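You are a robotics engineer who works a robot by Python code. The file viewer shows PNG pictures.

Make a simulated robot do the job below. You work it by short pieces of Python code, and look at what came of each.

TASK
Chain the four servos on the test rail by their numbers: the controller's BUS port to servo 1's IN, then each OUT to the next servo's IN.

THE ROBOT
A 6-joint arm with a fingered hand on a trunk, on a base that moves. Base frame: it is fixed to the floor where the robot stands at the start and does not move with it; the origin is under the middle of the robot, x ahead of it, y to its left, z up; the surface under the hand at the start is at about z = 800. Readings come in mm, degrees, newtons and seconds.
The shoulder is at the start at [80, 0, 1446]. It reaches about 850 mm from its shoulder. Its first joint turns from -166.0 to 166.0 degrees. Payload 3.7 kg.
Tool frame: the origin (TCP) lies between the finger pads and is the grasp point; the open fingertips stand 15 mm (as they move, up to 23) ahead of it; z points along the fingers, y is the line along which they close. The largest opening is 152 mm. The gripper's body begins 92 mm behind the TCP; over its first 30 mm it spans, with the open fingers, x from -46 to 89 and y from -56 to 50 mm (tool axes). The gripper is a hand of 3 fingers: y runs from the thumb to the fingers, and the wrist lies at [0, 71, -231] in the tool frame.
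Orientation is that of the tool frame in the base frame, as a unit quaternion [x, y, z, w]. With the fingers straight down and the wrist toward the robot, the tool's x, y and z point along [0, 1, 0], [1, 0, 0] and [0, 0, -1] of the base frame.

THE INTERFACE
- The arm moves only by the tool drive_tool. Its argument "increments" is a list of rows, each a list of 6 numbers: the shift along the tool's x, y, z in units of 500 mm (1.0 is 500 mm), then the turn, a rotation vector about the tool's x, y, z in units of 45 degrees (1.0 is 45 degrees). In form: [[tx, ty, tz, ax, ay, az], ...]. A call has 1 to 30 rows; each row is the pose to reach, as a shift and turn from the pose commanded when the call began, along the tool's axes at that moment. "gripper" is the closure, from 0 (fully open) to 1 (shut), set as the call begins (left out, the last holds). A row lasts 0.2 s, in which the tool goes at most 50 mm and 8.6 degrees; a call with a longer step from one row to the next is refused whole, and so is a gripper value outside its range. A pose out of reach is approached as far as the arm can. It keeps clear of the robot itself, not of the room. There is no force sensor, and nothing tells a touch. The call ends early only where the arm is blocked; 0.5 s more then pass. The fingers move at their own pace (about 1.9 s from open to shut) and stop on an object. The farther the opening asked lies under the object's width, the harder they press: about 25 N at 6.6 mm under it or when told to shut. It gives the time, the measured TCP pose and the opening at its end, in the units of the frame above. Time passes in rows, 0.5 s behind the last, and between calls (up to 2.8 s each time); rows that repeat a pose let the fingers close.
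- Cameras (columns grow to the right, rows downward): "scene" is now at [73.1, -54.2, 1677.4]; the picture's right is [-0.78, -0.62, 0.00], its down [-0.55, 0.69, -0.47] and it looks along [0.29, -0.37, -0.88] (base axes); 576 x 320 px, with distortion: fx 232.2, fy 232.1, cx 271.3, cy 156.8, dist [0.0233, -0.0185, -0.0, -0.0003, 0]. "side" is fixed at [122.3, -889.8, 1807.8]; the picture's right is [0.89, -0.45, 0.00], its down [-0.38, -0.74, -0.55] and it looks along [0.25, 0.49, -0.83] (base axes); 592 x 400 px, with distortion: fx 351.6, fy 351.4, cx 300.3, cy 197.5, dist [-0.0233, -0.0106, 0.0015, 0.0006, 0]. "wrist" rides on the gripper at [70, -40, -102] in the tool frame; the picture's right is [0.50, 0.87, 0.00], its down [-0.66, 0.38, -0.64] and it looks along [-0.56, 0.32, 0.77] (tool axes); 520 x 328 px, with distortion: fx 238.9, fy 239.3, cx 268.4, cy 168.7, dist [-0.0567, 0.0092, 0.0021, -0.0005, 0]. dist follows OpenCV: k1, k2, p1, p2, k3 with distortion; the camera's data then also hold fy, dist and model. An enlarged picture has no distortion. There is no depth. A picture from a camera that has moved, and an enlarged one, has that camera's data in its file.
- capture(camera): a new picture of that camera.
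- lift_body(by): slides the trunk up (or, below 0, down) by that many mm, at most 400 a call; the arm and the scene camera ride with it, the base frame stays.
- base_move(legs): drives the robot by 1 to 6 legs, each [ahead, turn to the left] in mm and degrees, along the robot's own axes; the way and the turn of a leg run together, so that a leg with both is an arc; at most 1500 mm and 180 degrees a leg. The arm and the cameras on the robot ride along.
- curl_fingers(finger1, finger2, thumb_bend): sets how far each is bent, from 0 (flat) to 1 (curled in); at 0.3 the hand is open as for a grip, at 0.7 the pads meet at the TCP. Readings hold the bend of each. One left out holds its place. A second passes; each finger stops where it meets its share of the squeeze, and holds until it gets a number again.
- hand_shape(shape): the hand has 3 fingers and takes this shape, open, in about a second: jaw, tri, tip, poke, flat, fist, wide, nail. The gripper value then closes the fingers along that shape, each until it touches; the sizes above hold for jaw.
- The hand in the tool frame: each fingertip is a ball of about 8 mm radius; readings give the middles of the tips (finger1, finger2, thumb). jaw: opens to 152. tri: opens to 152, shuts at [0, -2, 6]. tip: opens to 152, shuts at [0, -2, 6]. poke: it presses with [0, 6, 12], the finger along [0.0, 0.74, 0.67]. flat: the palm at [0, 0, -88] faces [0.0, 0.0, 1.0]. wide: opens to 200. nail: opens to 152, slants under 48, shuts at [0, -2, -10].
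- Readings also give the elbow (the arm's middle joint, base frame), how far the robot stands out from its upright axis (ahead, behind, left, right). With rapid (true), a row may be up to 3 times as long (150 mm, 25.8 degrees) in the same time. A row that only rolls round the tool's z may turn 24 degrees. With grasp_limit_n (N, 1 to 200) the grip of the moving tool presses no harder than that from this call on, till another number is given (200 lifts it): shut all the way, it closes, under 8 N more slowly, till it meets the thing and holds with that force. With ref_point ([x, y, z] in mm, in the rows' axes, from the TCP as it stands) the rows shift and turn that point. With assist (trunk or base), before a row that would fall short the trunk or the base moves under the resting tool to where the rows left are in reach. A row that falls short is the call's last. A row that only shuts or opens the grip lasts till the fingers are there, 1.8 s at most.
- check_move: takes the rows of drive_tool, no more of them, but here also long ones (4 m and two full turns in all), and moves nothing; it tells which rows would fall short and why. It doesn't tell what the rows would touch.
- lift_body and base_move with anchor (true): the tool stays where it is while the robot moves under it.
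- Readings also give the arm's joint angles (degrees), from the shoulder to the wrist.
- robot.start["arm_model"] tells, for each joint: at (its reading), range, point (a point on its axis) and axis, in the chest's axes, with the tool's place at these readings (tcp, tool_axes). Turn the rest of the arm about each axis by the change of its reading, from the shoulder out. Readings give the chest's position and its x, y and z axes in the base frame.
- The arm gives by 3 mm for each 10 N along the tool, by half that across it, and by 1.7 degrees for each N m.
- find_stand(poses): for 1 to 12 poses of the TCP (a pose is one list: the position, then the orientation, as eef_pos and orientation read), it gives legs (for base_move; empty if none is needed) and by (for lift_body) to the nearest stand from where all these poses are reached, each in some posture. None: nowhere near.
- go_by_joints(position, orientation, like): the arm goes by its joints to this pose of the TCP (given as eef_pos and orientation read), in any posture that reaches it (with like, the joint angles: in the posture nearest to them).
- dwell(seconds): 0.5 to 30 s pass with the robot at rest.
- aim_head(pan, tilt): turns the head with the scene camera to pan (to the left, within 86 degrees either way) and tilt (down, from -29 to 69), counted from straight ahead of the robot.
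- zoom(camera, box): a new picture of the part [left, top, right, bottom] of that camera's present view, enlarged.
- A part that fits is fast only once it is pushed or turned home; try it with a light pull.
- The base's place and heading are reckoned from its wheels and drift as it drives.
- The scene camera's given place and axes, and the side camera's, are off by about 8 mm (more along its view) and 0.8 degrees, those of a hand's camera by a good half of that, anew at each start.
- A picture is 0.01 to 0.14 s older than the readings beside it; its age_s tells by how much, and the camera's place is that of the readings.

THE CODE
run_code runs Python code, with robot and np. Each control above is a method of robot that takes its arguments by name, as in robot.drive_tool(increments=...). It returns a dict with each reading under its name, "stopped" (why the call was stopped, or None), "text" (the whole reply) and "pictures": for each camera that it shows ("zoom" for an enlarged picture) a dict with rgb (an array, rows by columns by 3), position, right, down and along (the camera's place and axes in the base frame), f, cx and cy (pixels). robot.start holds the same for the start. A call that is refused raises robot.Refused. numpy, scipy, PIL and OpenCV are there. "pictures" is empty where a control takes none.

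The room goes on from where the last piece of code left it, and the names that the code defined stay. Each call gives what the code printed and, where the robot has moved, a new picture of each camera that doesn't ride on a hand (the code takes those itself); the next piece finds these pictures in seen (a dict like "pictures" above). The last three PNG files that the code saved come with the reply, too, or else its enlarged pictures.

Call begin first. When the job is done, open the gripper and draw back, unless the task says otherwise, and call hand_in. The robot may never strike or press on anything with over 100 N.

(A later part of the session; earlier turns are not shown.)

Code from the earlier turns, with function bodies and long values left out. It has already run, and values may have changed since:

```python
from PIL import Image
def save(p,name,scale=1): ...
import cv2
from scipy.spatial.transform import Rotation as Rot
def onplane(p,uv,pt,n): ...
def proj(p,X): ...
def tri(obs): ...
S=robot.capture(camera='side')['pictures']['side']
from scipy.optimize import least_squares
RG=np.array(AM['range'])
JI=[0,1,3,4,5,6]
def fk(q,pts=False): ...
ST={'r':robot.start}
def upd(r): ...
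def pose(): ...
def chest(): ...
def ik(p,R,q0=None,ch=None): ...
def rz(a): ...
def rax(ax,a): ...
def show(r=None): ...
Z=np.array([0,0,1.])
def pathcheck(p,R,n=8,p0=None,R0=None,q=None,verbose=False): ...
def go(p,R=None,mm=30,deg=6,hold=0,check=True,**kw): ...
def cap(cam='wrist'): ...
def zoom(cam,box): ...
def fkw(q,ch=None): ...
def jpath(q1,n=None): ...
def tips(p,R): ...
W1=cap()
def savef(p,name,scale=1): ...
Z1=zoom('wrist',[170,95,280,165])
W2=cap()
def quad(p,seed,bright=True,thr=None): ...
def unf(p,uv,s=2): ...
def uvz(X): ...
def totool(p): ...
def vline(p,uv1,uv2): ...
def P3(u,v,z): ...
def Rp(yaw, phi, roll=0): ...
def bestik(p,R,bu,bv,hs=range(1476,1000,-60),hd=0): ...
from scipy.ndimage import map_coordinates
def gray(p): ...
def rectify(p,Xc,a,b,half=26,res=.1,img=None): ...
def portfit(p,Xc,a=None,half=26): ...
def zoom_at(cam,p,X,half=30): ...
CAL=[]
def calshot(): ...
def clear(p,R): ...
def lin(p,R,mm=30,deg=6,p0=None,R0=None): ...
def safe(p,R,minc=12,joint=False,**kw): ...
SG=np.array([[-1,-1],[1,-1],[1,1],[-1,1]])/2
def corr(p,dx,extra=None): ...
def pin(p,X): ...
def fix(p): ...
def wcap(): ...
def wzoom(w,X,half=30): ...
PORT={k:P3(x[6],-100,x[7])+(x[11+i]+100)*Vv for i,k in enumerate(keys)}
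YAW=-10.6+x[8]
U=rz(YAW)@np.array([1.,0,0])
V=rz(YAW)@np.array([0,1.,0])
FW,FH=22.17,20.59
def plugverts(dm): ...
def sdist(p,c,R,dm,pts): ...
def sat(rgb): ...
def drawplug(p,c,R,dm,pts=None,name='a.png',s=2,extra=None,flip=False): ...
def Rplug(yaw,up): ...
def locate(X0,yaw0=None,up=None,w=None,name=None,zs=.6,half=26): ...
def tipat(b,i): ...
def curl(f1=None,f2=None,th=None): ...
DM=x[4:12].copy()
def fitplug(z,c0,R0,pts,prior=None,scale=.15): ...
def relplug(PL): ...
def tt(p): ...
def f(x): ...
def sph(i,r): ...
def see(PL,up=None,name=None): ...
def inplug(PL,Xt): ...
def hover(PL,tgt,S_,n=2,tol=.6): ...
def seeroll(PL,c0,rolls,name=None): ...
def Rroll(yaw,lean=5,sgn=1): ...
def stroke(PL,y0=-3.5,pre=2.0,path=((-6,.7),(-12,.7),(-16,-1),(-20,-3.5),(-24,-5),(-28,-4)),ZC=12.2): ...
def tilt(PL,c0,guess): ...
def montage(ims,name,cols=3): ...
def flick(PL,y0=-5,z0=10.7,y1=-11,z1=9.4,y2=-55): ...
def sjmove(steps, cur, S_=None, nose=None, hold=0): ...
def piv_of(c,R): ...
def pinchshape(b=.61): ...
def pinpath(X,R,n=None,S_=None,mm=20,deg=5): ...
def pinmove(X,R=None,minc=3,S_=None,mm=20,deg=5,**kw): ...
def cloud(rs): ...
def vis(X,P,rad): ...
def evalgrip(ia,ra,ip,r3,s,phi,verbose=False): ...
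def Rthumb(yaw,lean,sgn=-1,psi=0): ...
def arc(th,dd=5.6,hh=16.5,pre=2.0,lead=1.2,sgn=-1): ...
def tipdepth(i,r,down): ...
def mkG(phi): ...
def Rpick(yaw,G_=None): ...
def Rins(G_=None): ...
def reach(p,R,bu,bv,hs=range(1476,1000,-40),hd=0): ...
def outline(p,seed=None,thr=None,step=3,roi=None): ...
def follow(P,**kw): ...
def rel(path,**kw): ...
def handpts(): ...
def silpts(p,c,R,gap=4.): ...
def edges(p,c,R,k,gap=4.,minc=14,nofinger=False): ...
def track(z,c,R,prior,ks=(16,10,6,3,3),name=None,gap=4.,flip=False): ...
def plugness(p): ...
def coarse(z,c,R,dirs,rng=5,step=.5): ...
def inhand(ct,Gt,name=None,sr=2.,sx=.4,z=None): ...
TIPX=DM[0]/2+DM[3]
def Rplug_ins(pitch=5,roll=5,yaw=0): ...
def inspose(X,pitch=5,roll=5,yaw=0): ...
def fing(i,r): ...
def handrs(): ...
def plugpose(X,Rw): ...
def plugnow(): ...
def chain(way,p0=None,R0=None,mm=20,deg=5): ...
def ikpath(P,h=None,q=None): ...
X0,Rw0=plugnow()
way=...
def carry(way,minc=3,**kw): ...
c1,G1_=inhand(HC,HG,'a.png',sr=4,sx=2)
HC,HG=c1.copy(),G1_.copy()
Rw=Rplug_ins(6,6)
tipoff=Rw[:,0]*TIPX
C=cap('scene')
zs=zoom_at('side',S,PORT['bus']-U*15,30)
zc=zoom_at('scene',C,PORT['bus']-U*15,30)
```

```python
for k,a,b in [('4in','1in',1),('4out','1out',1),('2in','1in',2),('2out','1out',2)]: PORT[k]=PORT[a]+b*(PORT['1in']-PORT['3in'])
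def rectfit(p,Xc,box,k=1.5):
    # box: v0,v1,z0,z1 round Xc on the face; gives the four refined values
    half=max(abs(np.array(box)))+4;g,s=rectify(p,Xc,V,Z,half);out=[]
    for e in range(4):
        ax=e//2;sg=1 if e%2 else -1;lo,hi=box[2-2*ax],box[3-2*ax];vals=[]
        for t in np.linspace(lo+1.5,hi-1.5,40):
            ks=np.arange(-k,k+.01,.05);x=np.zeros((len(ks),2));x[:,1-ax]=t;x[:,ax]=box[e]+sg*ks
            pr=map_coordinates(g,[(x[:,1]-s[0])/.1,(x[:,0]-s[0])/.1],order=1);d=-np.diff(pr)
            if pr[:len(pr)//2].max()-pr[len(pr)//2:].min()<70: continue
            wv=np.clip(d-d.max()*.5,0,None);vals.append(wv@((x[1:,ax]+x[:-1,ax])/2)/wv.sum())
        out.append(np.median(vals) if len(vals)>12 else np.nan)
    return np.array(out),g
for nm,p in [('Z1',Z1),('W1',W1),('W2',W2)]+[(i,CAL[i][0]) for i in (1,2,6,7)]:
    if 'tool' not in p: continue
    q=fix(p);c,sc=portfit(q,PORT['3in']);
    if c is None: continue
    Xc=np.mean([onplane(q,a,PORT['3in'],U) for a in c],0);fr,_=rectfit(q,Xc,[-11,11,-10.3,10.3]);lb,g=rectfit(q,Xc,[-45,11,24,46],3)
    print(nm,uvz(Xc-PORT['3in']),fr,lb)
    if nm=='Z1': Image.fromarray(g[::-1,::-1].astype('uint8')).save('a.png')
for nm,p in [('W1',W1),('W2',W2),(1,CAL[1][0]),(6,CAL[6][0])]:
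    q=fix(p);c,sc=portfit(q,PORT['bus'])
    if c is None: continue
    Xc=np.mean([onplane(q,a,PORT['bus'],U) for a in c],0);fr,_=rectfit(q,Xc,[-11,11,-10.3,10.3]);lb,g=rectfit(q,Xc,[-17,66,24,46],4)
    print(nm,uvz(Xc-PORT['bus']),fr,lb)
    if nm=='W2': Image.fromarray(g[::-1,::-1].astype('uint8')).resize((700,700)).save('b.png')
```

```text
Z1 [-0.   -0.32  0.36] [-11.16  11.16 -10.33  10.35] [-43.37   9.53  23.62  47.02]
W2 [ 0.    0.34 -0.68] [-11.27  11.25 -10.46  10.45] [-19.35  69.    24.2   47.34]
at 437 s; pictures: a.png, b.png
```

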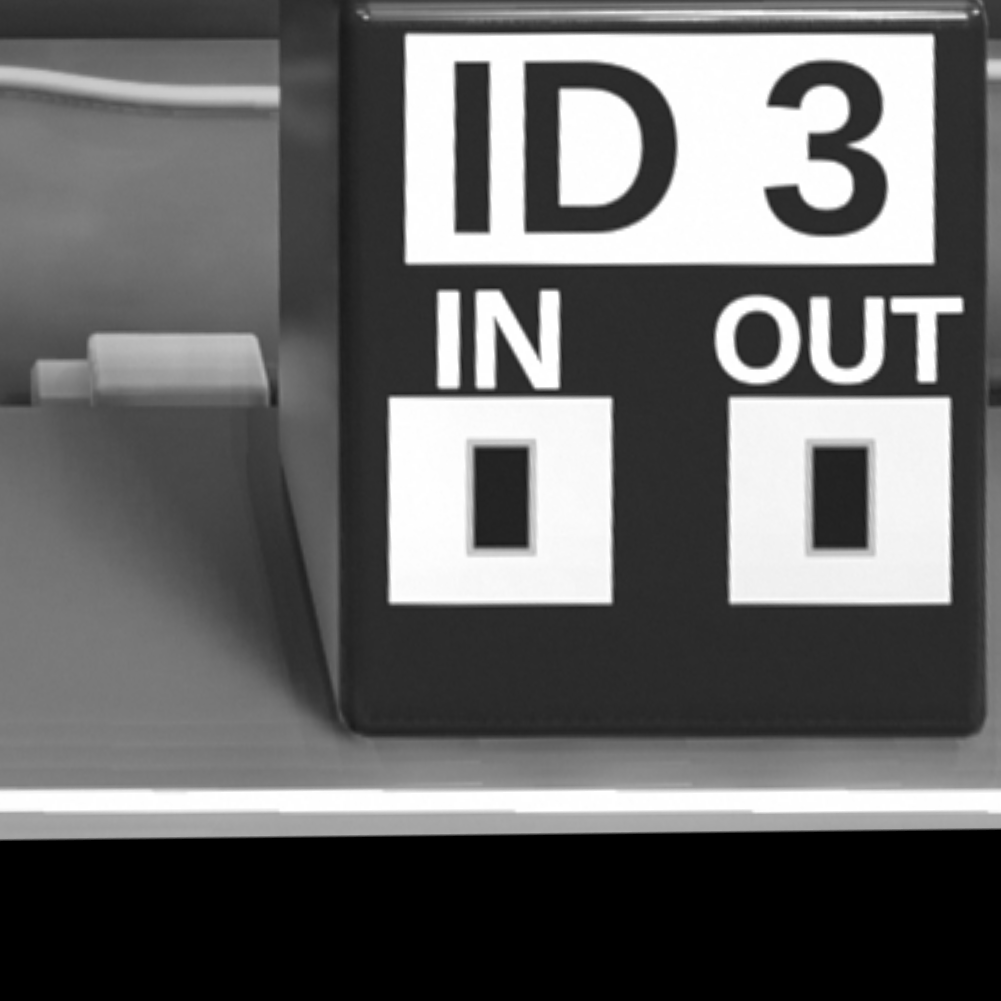

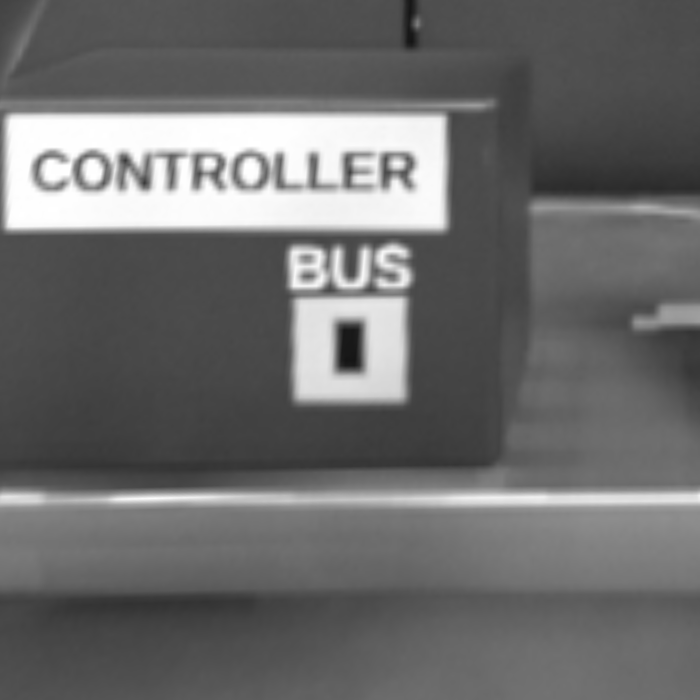

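```python
def rects():
    L=[(k,PORT[k],[-11.1,11.1,-10.3,10.3]) for k in PORT]
    L+=[('L'+k[0],PORT[k],[-43.35,9.45,23.65,46.95]) for k in ('3in','1in','4in','2in')]+[('Lb',PORT['bus'],[-19.2,68.3,23.8,46.9])]
    return L
def facesamples(names,step=1.5):
    X=[];N=[]
    for nm,c,b in rects():
        if nm not in names: continue
        for e in range(4):
            ax=e//2;sg=1 if e%2 else -1;A=[V,Z]
            for t in np.arange(b[2-2*ax]+1.2,b[3-2*ax]-1.1,step): X.append(c+A[ax]*b[e]+A[1-ax]*t);N.append((A[1-ax],A[ax]*sg))
    return np.array(X),np.array(N)
def faceedges(p,X,N,k):
    rgb=cv2.GaussianBlur(p['rgb'].astype(np.float32),(0,0),.6);g=rgb[...,0];h,w=g.shape;uv=pin(p,X);t=pin(p,X+N[:,0]*.5)-uv;o=pin(p,X+N[:,1]*.5)-uv
    n=np.stack([t[:,1],-t[:,0]],1);n/=np.linalg.norm(n,axis=1)[:,None];n*=np.sign((n*o).sum(1))[:,None];ks=np.arange(-k-2,k+2.01,.25);out=[]
    for i in range(len(X)):
        x=uv[i]+ks[:,None]*n[i]
        if x.min()<1 or x[:,0].max()>w-2 or x[:,1].max()>h-2: continue
        pr=map_coordinates(g,x.T[::-1],order=1);d=pr[:-16]-pr[16:];j=(d*(1-.3*(ks[8:-8]/(k+.1))**2)).argmax()
        if d[j]<45: continue
        ci=rgb[tuple(np.round(x[j]).astype(int)[::-1])];co=rgb[tuple(np.round(x[j+16]).astype(int)[::-1])]
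        if (ci.max()-ci.min())/ci.max()>.22 or (co[1]>1.25*co[0]+6 and co[2]<1.25*co[1]) or co[0]>1.3*co[2]+8: continue
        dd=np.clip(pr[j:j+16]-pr[j+1:j+17],0,None);dd=np.clip(dd-dd.max()*.4,0,None);out.append((i,*(dd@((x[j:j+16]+x[j+1:j+17])/2)/dd.sum()),*n[i]))
    out=np.array(out).reshape(-1,5);return X[out[:,0].astype(int)],out[:,1:3],out[:,3:]
def moved(p,e):
    q=corr(p,np.zeros(6),e);tc,tR=p['tool'];q['tool']=(tc+e[:3],Rot.from_rotvec(np.radians(e[3:])).as_matrix()@tR);return q
def rob(r): return np.sign(r)*np.sqrt(np.log1p(r*r))
def locwrist(zs,names,sp=1.0,sr=.12,ks=(3.,1.5,.8),verbose=True):
    X,N=facesamples(names);e=np.zeros(6)
    for k in ks:
        ob=[]
        for z in zs:
            mm=np.linalg.norm(X.mean(0)-z['position'])/z['f'];ob.append((z,mm,*faceedges(moved(z,e),X,N,max(2.5,k/mm))))
        f=lambda x:np.concatenate([rob(((pin(moved(z,x),A)-uv)*n).sum(1)*mm/(k/6))*.6 for z,mm,A,uv,n in ob if len(A)]+[x[:3]/sp,x[3:]/sr])
        s=least_squares(f,e);e=s.x
    sd=np.sqrt(np.diag(np.linalg.inv(s.jac.T@s.jac)))
    if verbose: print('wrist fix',uvz(e[:3]),e[3:],'sd',sd[:3],[len(o[2]) for o in ob])
    return e,ob
def shifted(p,d): q=dict(p);q['cx']=p['cx']+d[0];q['cy']=p['cy']+d[1];return q
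def locext(z,names,off,ks=(1.5,.8),search=0):
    X,N=facesamples(names,1.);mm=np.linalg.norm(X.mean(0)-z['position'])/z['f'];d=np.array(off)*z['f']
    if search:
        g=cv2.GaussianBlur(z['rgb'][...,0].astype(np.float32),(0,0),1.5);a=pin(z,X-N[:,1]*1.2);b=pin(z,X+N[:,1]*1.2);r=np.arange(-search/mm,search/mm,.5/mm);best=None
        for dx in r:
            for dy in r:
                o=d+[dx,dy];sc=np.clip(map_coordinates(g,(a+o).T[::-1],order=1,mode='nearest')-map_coordinates(g,(b+o).T[::-1],order=1,mode='nearest'),-30,90).sum()
                if best is None or sc>best[0]: best=(sc,o)
        d=best[1]
    for k in ks:
        A,uv,n=faceedges(shifted(z,d),X,N,max(2.5,k/mm));d0=d
        d=least_squares(lambda x:np.r_[rob(((pin(z,A)+x-uv)*n).sum(1)*mm/(k/5)),(x-d0)*mm/2],d).x
    return d/z['f'],len(A)
def overlay(z,c,R,pts,port,name,s=2,fe=None,crop=None):
    sl=[PORT[port]+SG[:,:1]*5.45*V+SG[:,1:]*10.2*Z,PORT[port]+SG[:,:1]*FW*V+SG[:,1:]*FH*Z]
    if fe is not None and len(fe): pts=fe if pts is None or not len(pts) else np.vstack([pts,fe])
    drawplug(z,c,R,DM,pts,name,s,extra=sl)
OFF={}
for cam,z in (('side',zs),('scene',zc)):
    OFF[cam],n=locext(z,['bus','Lb'],[0,0],search=22);print(cam,OFF[cam]*1000,n)
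w=wcap();zw=fix(zoom('wrist',[235,0,385,135]));e,ob=locwrist([zw],['bus','Lb'])
tp,tR=moved(zw,e)['tool'];c1,G1_=inhand(HC,HG,None,sr=4,sx=2);c,R=tp+tR@c1,tR@G1_;print('tip',uvz(c+R[:,0]*TIPX-PORT['bus']))
overlay(shifted(zs,OFF['side']*zs['f']),c,R,None,'bus','a.png');overlay(shifted(zc,OFF['scene']*zc['f']),c,R,None,'bus','b.png');overlay(moved(zw,e),c,R,ob[0][3],'bus','c.png')
```

```text
side [-10.08   0.33] 192
scene [ 0.02 -8.29] 168
wrist fix [-1.09 -0.88 -1.29] [ 0.07  0.1  -0.13] sd [0.17 0.12 0.11] [149]
in hand [ 0.    6.35 19.09] [ 0.9   5.76 16.87] turn (plug axes) [ 0.16 -0.69 -0.25] sd [0.84 0.21 0.85 0.77 2.31 0.82] 72 0.16
tip [-18.4   -1.97  -0.08]
at 437 s; pictures: a.png, b.png, c.png
```

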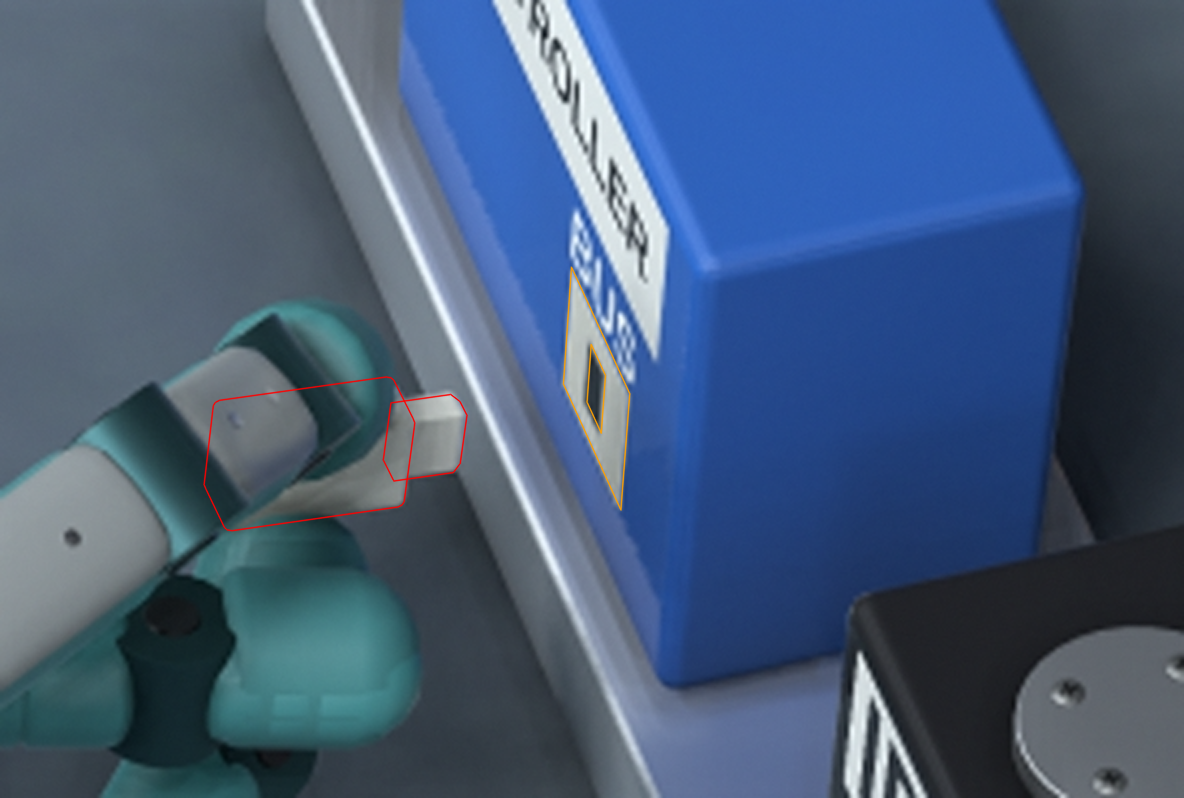

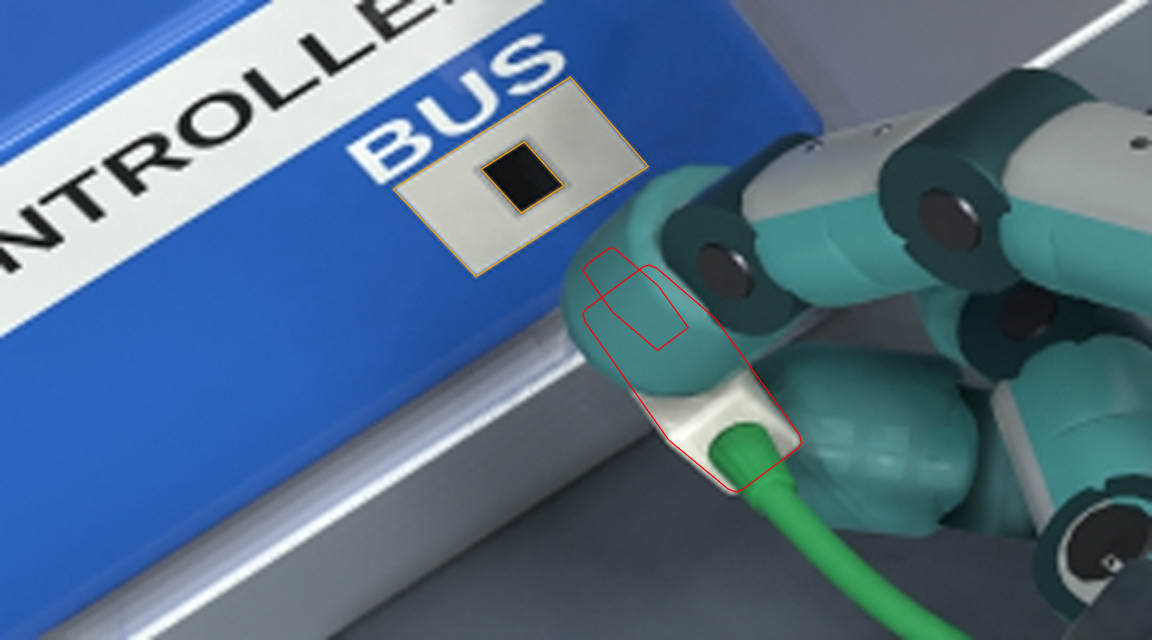

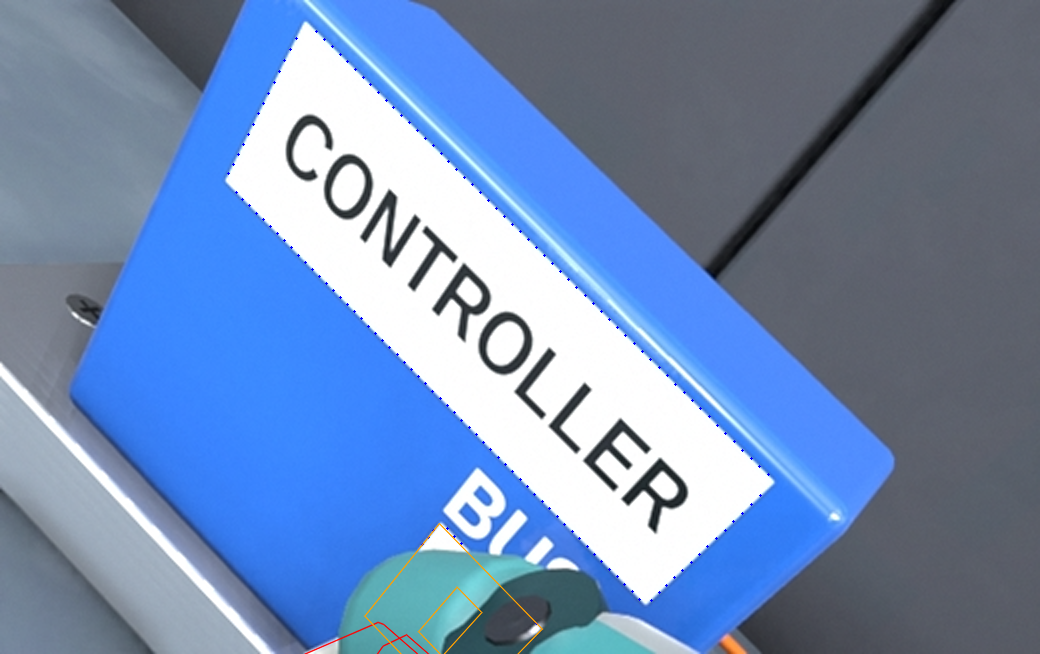

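```python
def names_for(port):
    return ['bus','Lb'] if port=='bus' else [port[0]+'in',port[0]+'out','L'+port[0]]
def angles(R):
    M=rz(-YAW)@R;M=M if M[2,1]>0 else M@rax([1,0,0],180)
    return np.array([np.degrees(np.arcsin(-M[2,0])),90-np.degrees(np.arctan2(M[2,1],M[2,2])),np.degrees(np.arctan2(M[1,0],M[0,0]))])
M_={}
def measure(port,draw=False,cams=('side','scene'),held=True):
    global HC,HG
    names=names_for(port);w=wcap();Lc=[c+V*(b[0]+b[1])/2+Z*35 for n,c,b in rects() if n=='L'+port[0]][0]
    uv=proj(w,[Lc+V*a+Z*b for a in((-47,47) if port=='bus' else (-32,32)) for b in(-30,14)]);bx=np.clip([*uv.min(0),*uv.max(0)],0,[520,328,520,328])
    zw=fix(zoom('wrist',bx));zh=fix(zoom('wrist',[235,120,315,172]));e,ob=locwrist([zw],names,verbose=False);zh=moved(zh,e);tp,tR=zh['tool']
    c,R=tp+tR@HC,tR@HG;R0=R.copy();views=[('wrist',zh,.15)]
    for cam in cams:
        p=S if cam=='side' else cap('scene');z=zoom_at(cam,shifted(p,OFF[cam]*p['f']),PORT[port]-U*12,30)
        d,n=locext(z,names,OFF[cam],ks=(2.5,1.2,.8))
        if n>25: OFF[cam]=d;views.append((cam,shifted(z,d*z['f']),.25))
    for kk in (1.5,1.,.6):
        ob2=[]
        for nm,z,sg in views:
            mm=np.linalg.norm(c-z['position'])/z['f'];pts=edges(z,c,R,max(2.5,kk/mm),gap=4 if nm=='wrist' else 2.5,nofinger=nm!='wrist')
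            if len(pts)>3: ob2.append((nm,z,mm,max(sg,kk/4),pts))
        def f(x):
            Rr=Rot.from_rotvec(np.radians(x[3:])).as_matrix()@R;cc=c+x[:3]
            return np.concatenate([rob(sdist(z,cc,Rr,DM,pts)*mm/sg)*.7 for nm,z,mm,sg,pts in ob2]+[(tR.T@(cc-tp)-HC)/1.5,np.degrees(Rot.from_matrix(Rr@R0.T).as_rotvec())/3])
        s=least_squares(f,np.zeros(6));c=c+s.x[:3];R=Rot.from_rotvec(np.radians(s.x[3:])).as_matrix()@R
    hc,hg=tR.T@(c-tp),tR.T@R;tip=uvz(c+R[:,0]*TIPX-PORT[port])
    print('tip',tip,'pitch,roll,yaw',np.round(angles(R),1),'| hand shift',hc-HC,'n',len(ob[0][2]),[(o[0],len(o[4])) for o in ob2],'fix',np.round(uvz(e[:3]),1))
    HC,HG=hc,hg;M_.update(c=c,R=R,tip=tip,tool=(tp,tR),views=views,ob=ob2)
    if draw:
        for (nm,z,_),fn in zip(views,['a.png','b.png','c.png']):
            pts=[o[4] for o in ob2 if o[0]==nm];overlay(z,c,R,pts[0] if pts else None,port,fn,s=2 if nm=='side' else 1)
    return tip,angles(R)
def align(port,u,pr=(6,6,0),n=4,tol=.35,vz=(0,0),turn=True):
    for k in range(n+1):
        tip,an=measure(port);d=np.array([u,*vz])-tip
        if k==n or (abs(d[1])<tol and abs(d[2])<tol*1.3 and abs(d[0])<1.2 and (not turn or np.abs(an-pr).max()<1.5)): return tip
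        dR=Rplug_ins(*pr)@M_['R'].T if turn and np.abs(an-pr).max()>1. else np.eye(3)
        arm=M_['c']+M_['R'][:,0]*TIPX-M_['tool'][0]
        rel([(P3(*d)*(1 if np.abs(d).max()>1.5 else .9)-(dR@arm-arm),dR)],mm=5,deg=2)
tip=align('bus',-4);measure('bus',True);print(ST['r']['fingertips'],clear(*M_['tool']))
```

```text
tip [-18.42  -1.24  -0.42] pitch,roll,yaw [6.6 6.5 1. ] | hand shift [-0.1  -0.14  0.02] n 149 [('wrist', 74), ('side', 57), ('scene', 29)] fix [-1.1 -0.9 -1.3]
tip [-4.22  0.67 -1.3 ] pitch,roll,yaw [7.6 6.7 2.3] | hand shift [-0.34 -0.08  0.34] n 134 [('wrist', 67), ('side', 45), ('scene', 31)] fix [-0.1 -0.5 -1.6]
tip [-4.41  0.79 -0.35] pitch,roll,yaw [6.6 6.  0.2] | hand shift [ 0.02 -0.06 -0.06] n 134 [('wrist', 65), ('side', 53), ('scene', 28)] fix [-0.5 -1.  -0.7]
tip [-3.76  0.19 -0.73] pitch,roll,yaw [7.2 6.  0.5] | hand shift [ 0.01 -0.08 -0.1 ] n 139 [('wrist', 65), ('side', 52), ('scene', 27)] fix [-0.7 -1.9 -1.6]
tip [-3.8  -0.14  1.37] pitch,roll,yaw [6.1 6.  0.2] | hand shift [-0.01 -0.06 -0.03] n 140 [('wrist', 67), ('side', 50), ('scene', 27)] fix [-0.7 -1.7 -1.6]
tip [-3.79 -0.1   1.32] pitch,roll,yaw [6.2 6.  0.3] | hand shift [ 0.   -0.02 -0.03] n 140 [('wrist', 63), ('side', 49), ('scene', 27)] fix [-0.6 -1.7 -1.7]
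[[12.3, 7.3, 9.4], [-13.2, 6.7, 9.4], [0.5, 36.2, -11.9]] [  1.57  18.15 229.15]
at 441 s; pictures: scene, side, a.png, b.png, c.png
```

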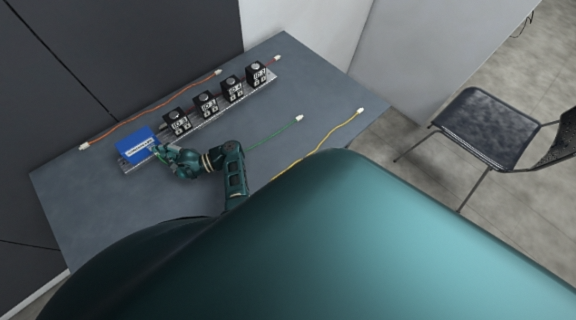

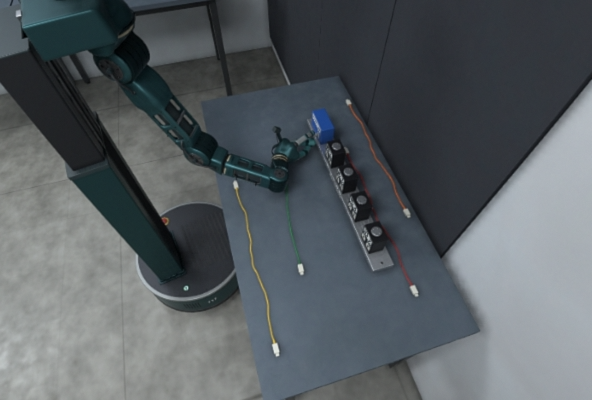

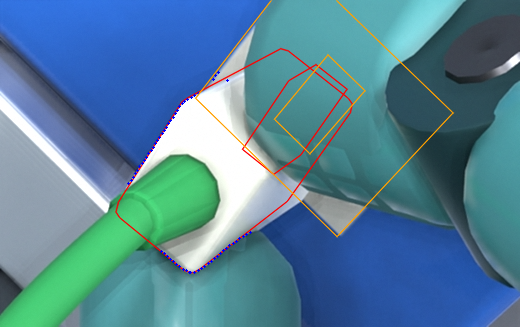

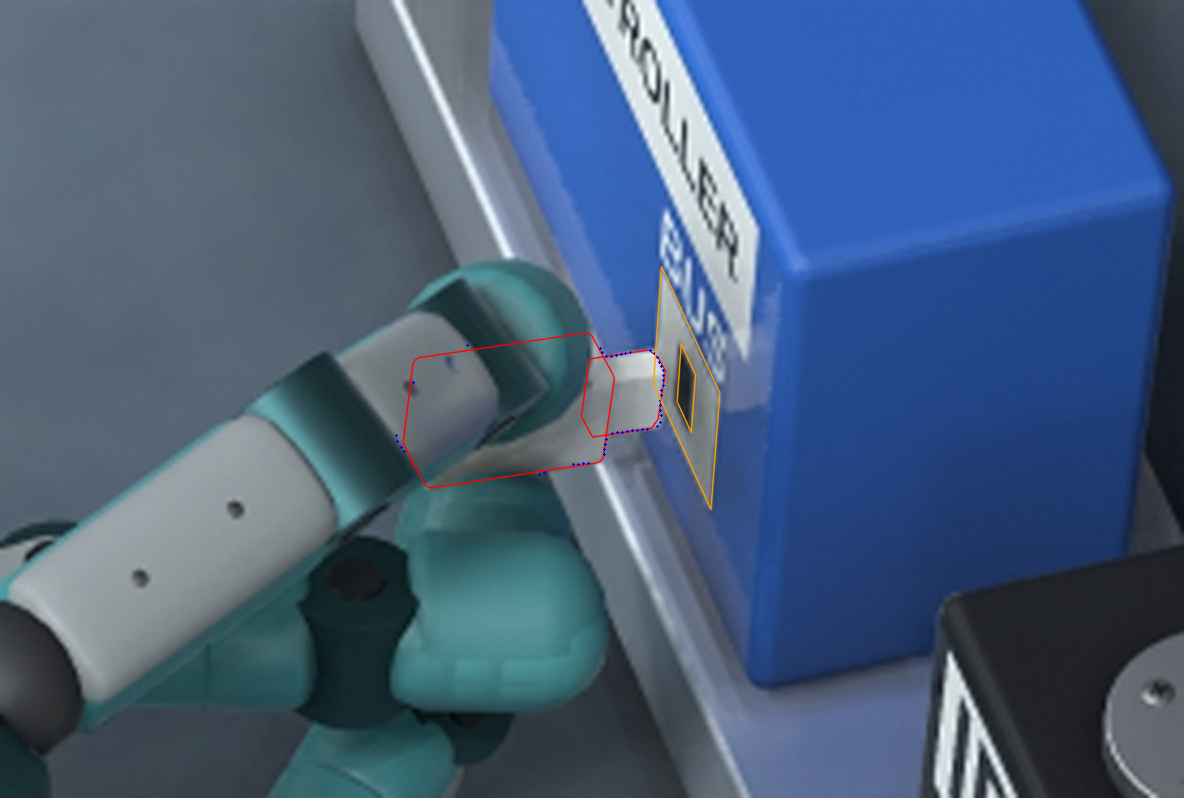

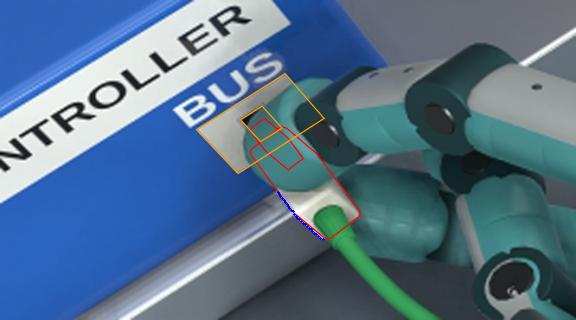

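```python
import inspect
print(measure('bus'))
```

```text
tip [-3.81 -0.16  1.42] pitch,roll,yaw [6.  6.  0.2] | hand shift [-0.01  0.03  0.04] n 140 [('wrist', 66), ('side', 50), ('scene', 27)] fix [-0.7 -1.7 -1.6]
(array([-3.81, -0.16,  1.42]), array([6.01, 6.04, 0.22]))
at 441 s; pictures: 1020_zoom.png, 1021_zoom.png, 1023_zoom.png
```

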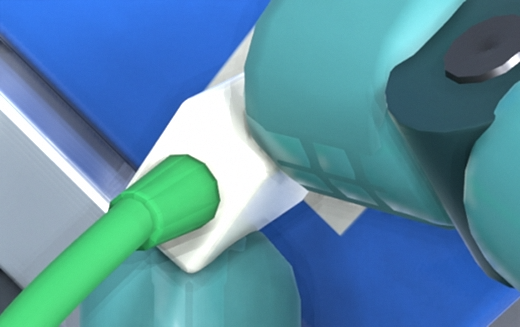

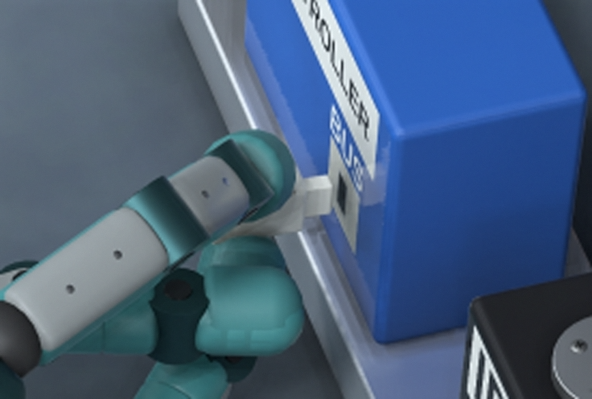

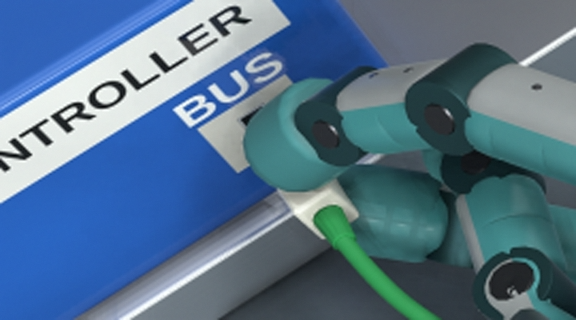

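```python
print(clear(*pose()))
tip=align('bus',-1.5,pr=(6,6,0),n=3,tol=.3,vz=(0,-0.1),turn=False)
print(clear(*pose()))
measure('bus',draw=True)
```

```text
[  4.16  17.66 228.66]
tip [-3.8  -0.17  1.4 ] pitch,roll,yaw [6.1 6.  0.2] | hand shift [-0.  0.  0.] n 140 [('wrist', 67), ('side', 50), ('scene', 27)] fix [-0.7 -1.7 -1.6]
tip [-1.36  0.19 -0.57] pitch,roll,yaw [ 5.3  5.7 -0.6] | hand shift [0.02 0.18 0.08] n 140 [('wrist', 67), ('side', 47), ('scene', 27)] fix [-0.3 -1.  -1.4]
tip [-2.1  -0.53 -0.64] pitch,roll,yaw [ 5.4  5.8 -0.7] | hand shift [-0.11  0.04  0.17] n 142 [('wrist', 64), ('side', 48), ('scene', 27)] fix [-0.8 -1.6 -1.7]
tip [-2.12 -0.6  -0.62] pitch,roll,yaw [ 5.3  5.7 -0.8] | hand shift [ 0.07 -0.01 -0.11] n 142 [('wrist', 66), ('side', 49), ('scene', 26)] fix [-0.8 -1.6 -1.7]
[  1.46  15.73 226.73]
tip [-2.1  -0.56 -0.65] pitch,roll,yaw [ 5.4  5.7 -0.7] | hand shift [-0.04  0.    0.06] n 142 [('wrist', 66), ('side', 48), ('scene', 28)] fix [-0.8 -1.6 -1.7]
at 443 s; pictures: scene, side, a.png, b.png, c.png
```

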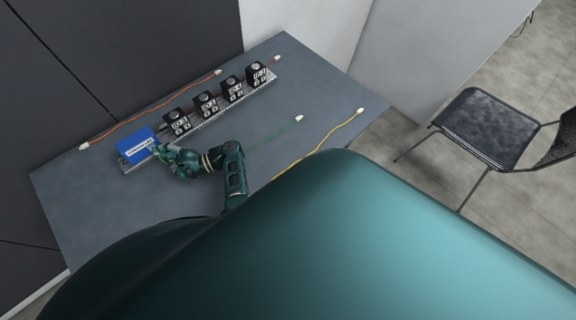

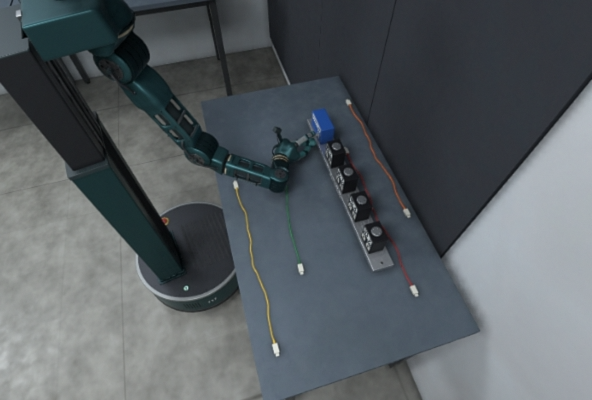

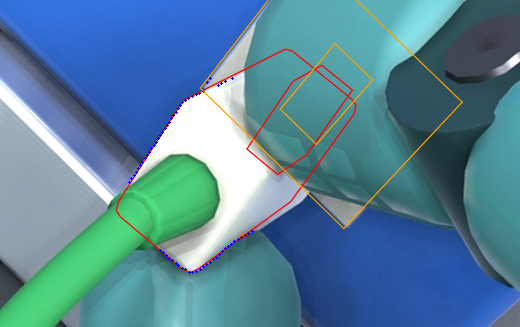

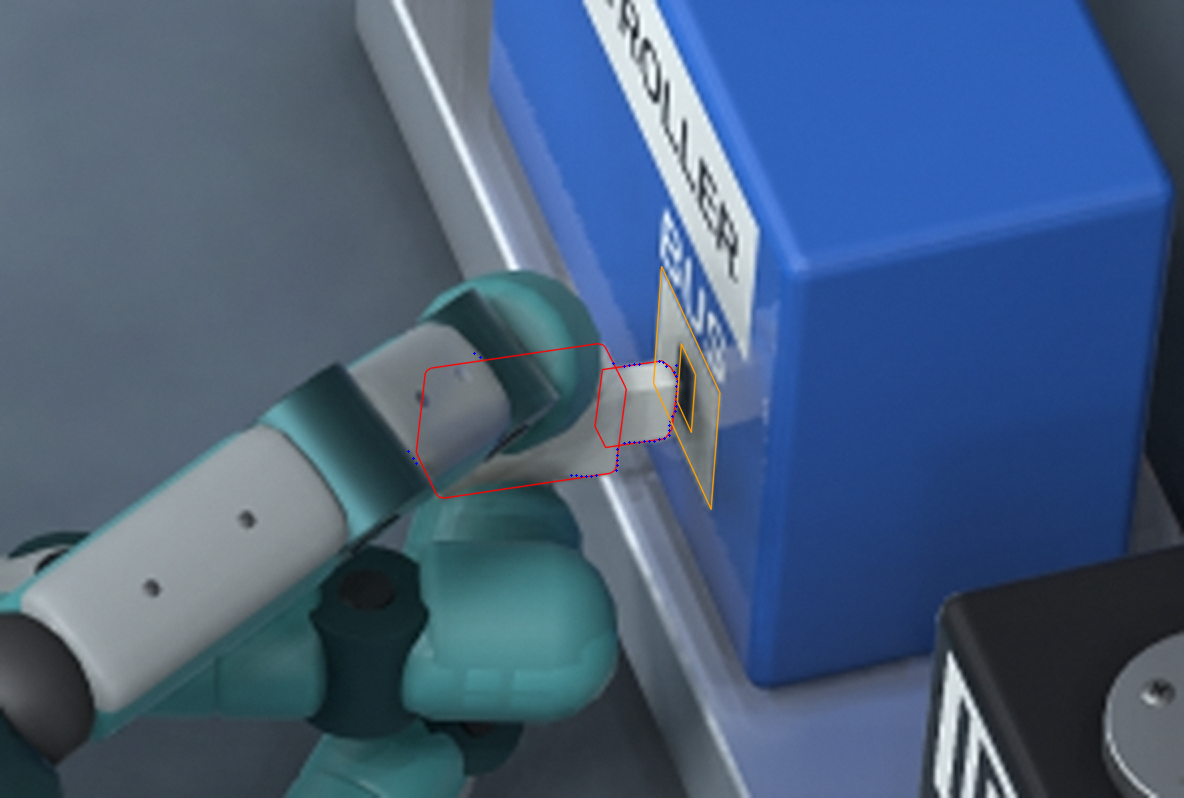

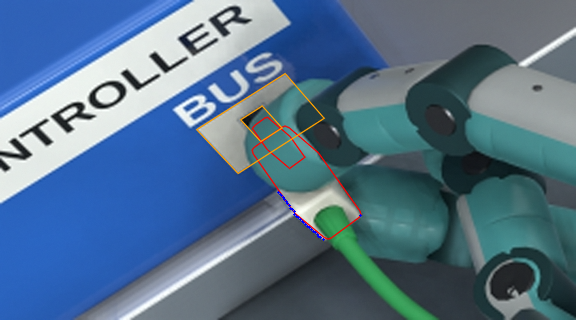

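```python
r=rel([P3(1.0,0.6,0.6),P3(3.5,0.7,0.6)],mm=2)
print(r['text'][:200])
measure('bus',draw=True)
```

```text
time_s: 444.0
eef_pos: [573.6, -104.6, 850.0]
orientation: [0.722, 0.142, 0.669, -0.109]
opening: 22.3
shape: fingers
bend: [0.65, 0.65, 0.78]
fingertips: [[13.2, 6.7, 9.2], [-13.2, 6.7, 9.4], [0.5, 3
tip [0.58 0.21 0.7 ] pitch,roll,yaw [ 4.5  5.2 -1.3] | hand shift [ 0.18 -0.14 -0.63] n 140 [('wrist', 72), ('side', 32), ('scene', 24)] fix [-1.1 -0.8 -2. ]
at 444 s; pictures: scene, side, a.png, b.png, c.png
```

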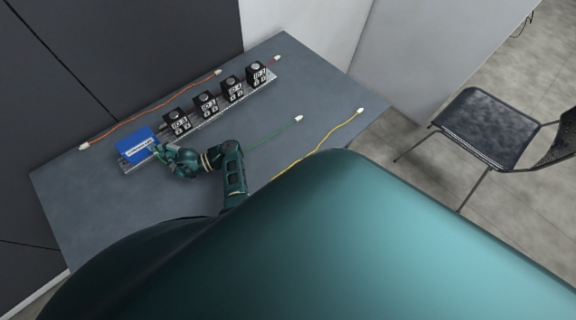

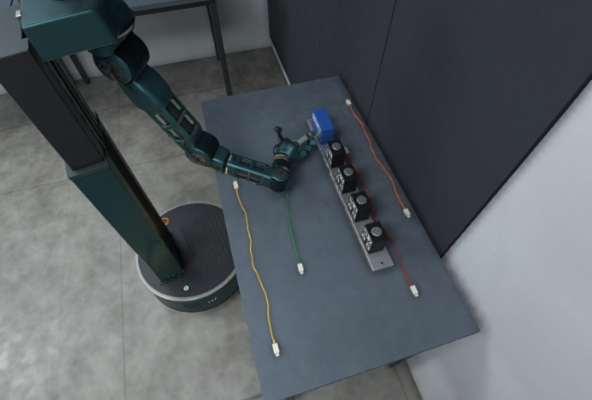

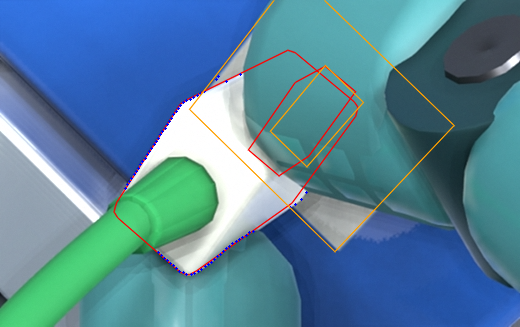

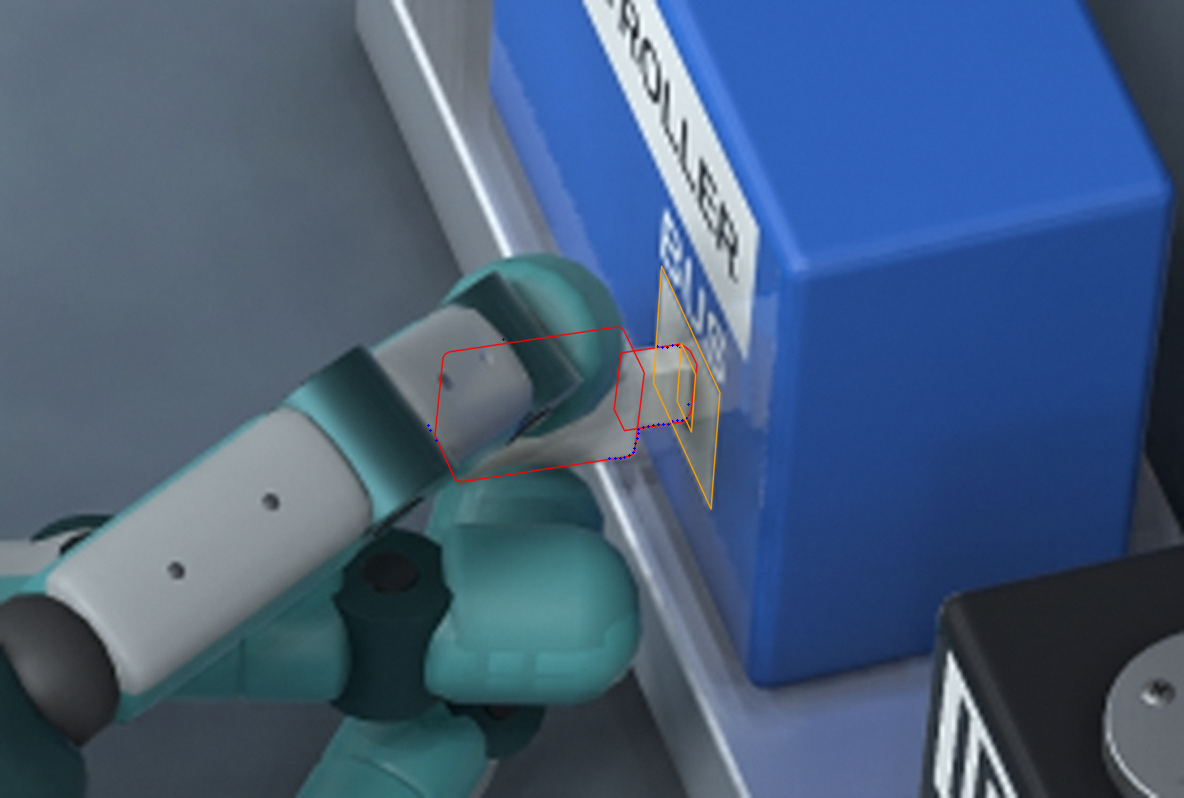

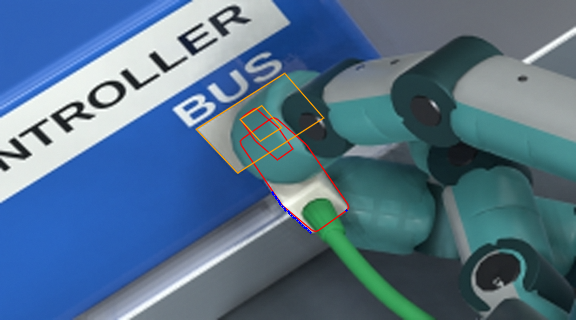

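```python
r=rel([P3(0,0,-1.0),P3(1.5,0,-1.0)],mm=2)
print(r['text'][:200])
measure('bus',draw=True)
```

```text
time_s: 444.9
eef_pos: [574.4, -104.2, 848.1]
orientation: [0.722, 0.142, 0.669, -0.109]
opening: 22.3
shape: fingers
bend: [0.65, 0.65, 0.78]
fingertips: [[13.2, 6.7, 9.2], [-13.2, 6.7, 9.4], [0.5, 3
tip [1.42 0.09 0.34] pitch,roll,yaw [ 3.   4.9 -1.4] | hand shift [-0.12 -0.06 -0.1 ] n 141 [('wrist', 72), ('side', 39), ('scene', 25)] fix [-0.3 -1.3 -1.4]
at 445 s; pictures: scene, side, a.png, b.png, c.png
```

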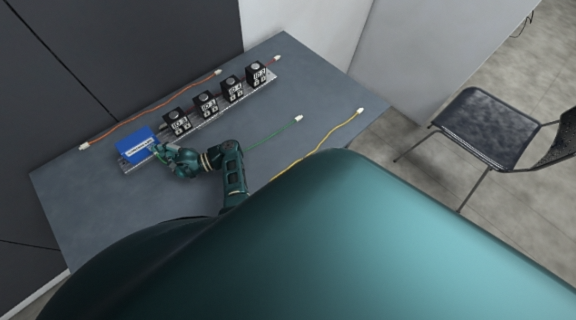

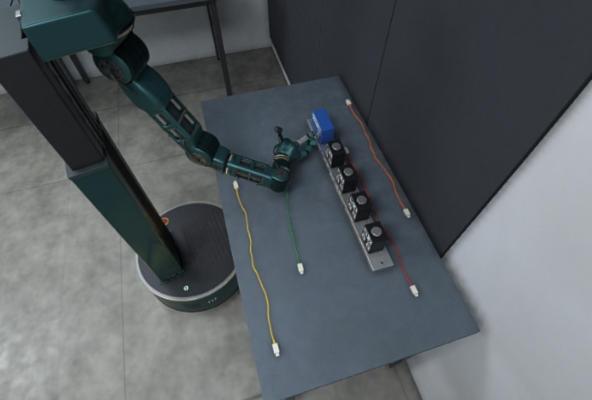

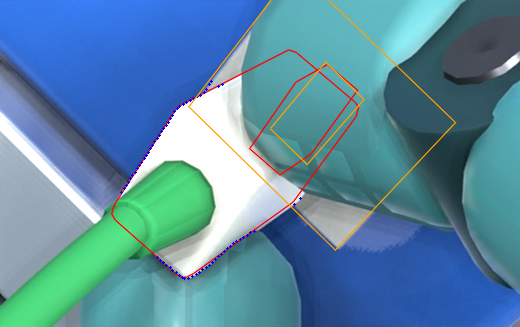

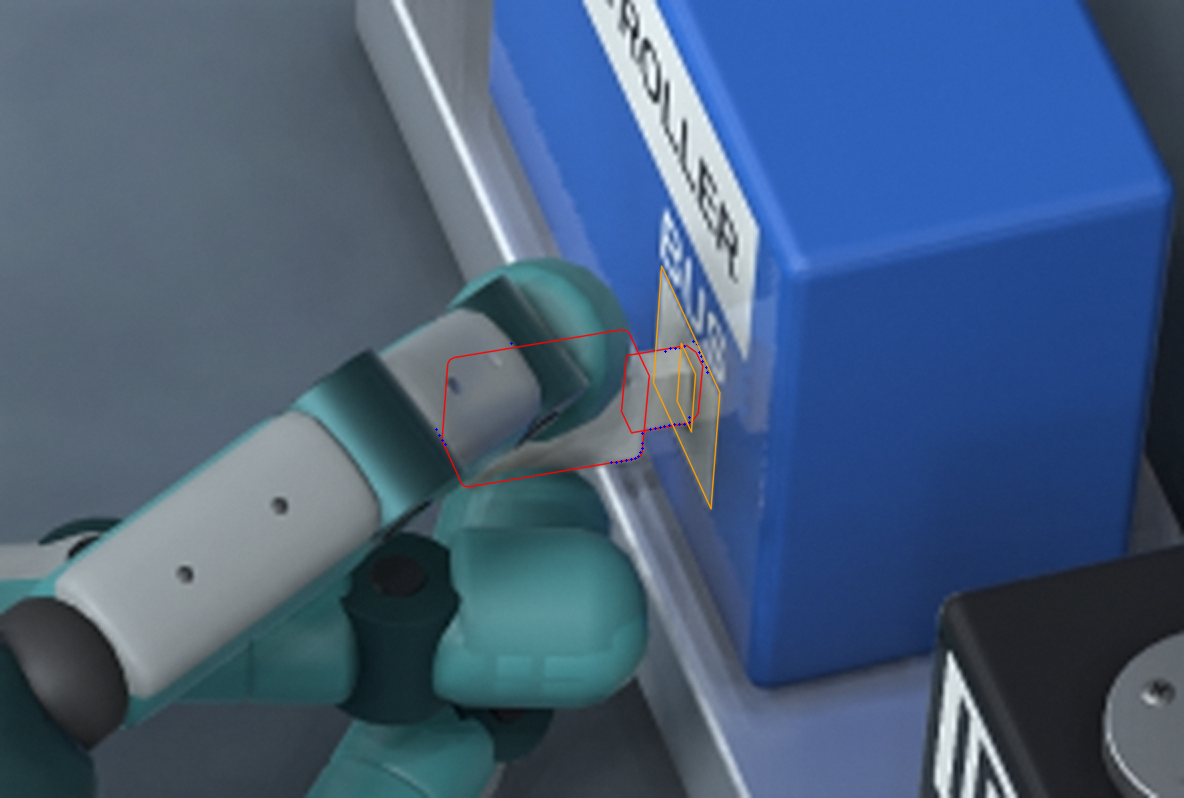

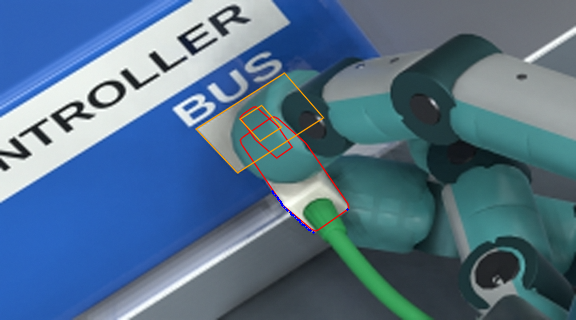

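```python
r=rel([P3(2.5,0,0)],mm=1.5)
print(r['text'][:200])
measure('bus',draw=True)
save(M_['views'][1][1],'c.png',2)
```

```text
time_s: 445.8
eef_pos: [576.6, -105.2, 847.5]
orientation: [0.722, 0.141, 0.668, -0.11]
opening: 22.2
shape: fingers
bend: [0.66, 0.65, 0.78]
fingertips: [[11.8, 6.8, 9.1], [-13.2, 6.7, 9.4], [0.5, 36
tip [ 1.75 -0.21  0.55] pitch,roll,yaw [ 1.3  4.4 -1.9] | hand shift [ 0.05 -0.17 -0.65] n 143 [('wrist', 75), ('side', 39), ('scene', 24)] fix [-1.8 -1.4 -1.5]
at 446 s; pictures: scene, side, a.png, b.png, c.png
```

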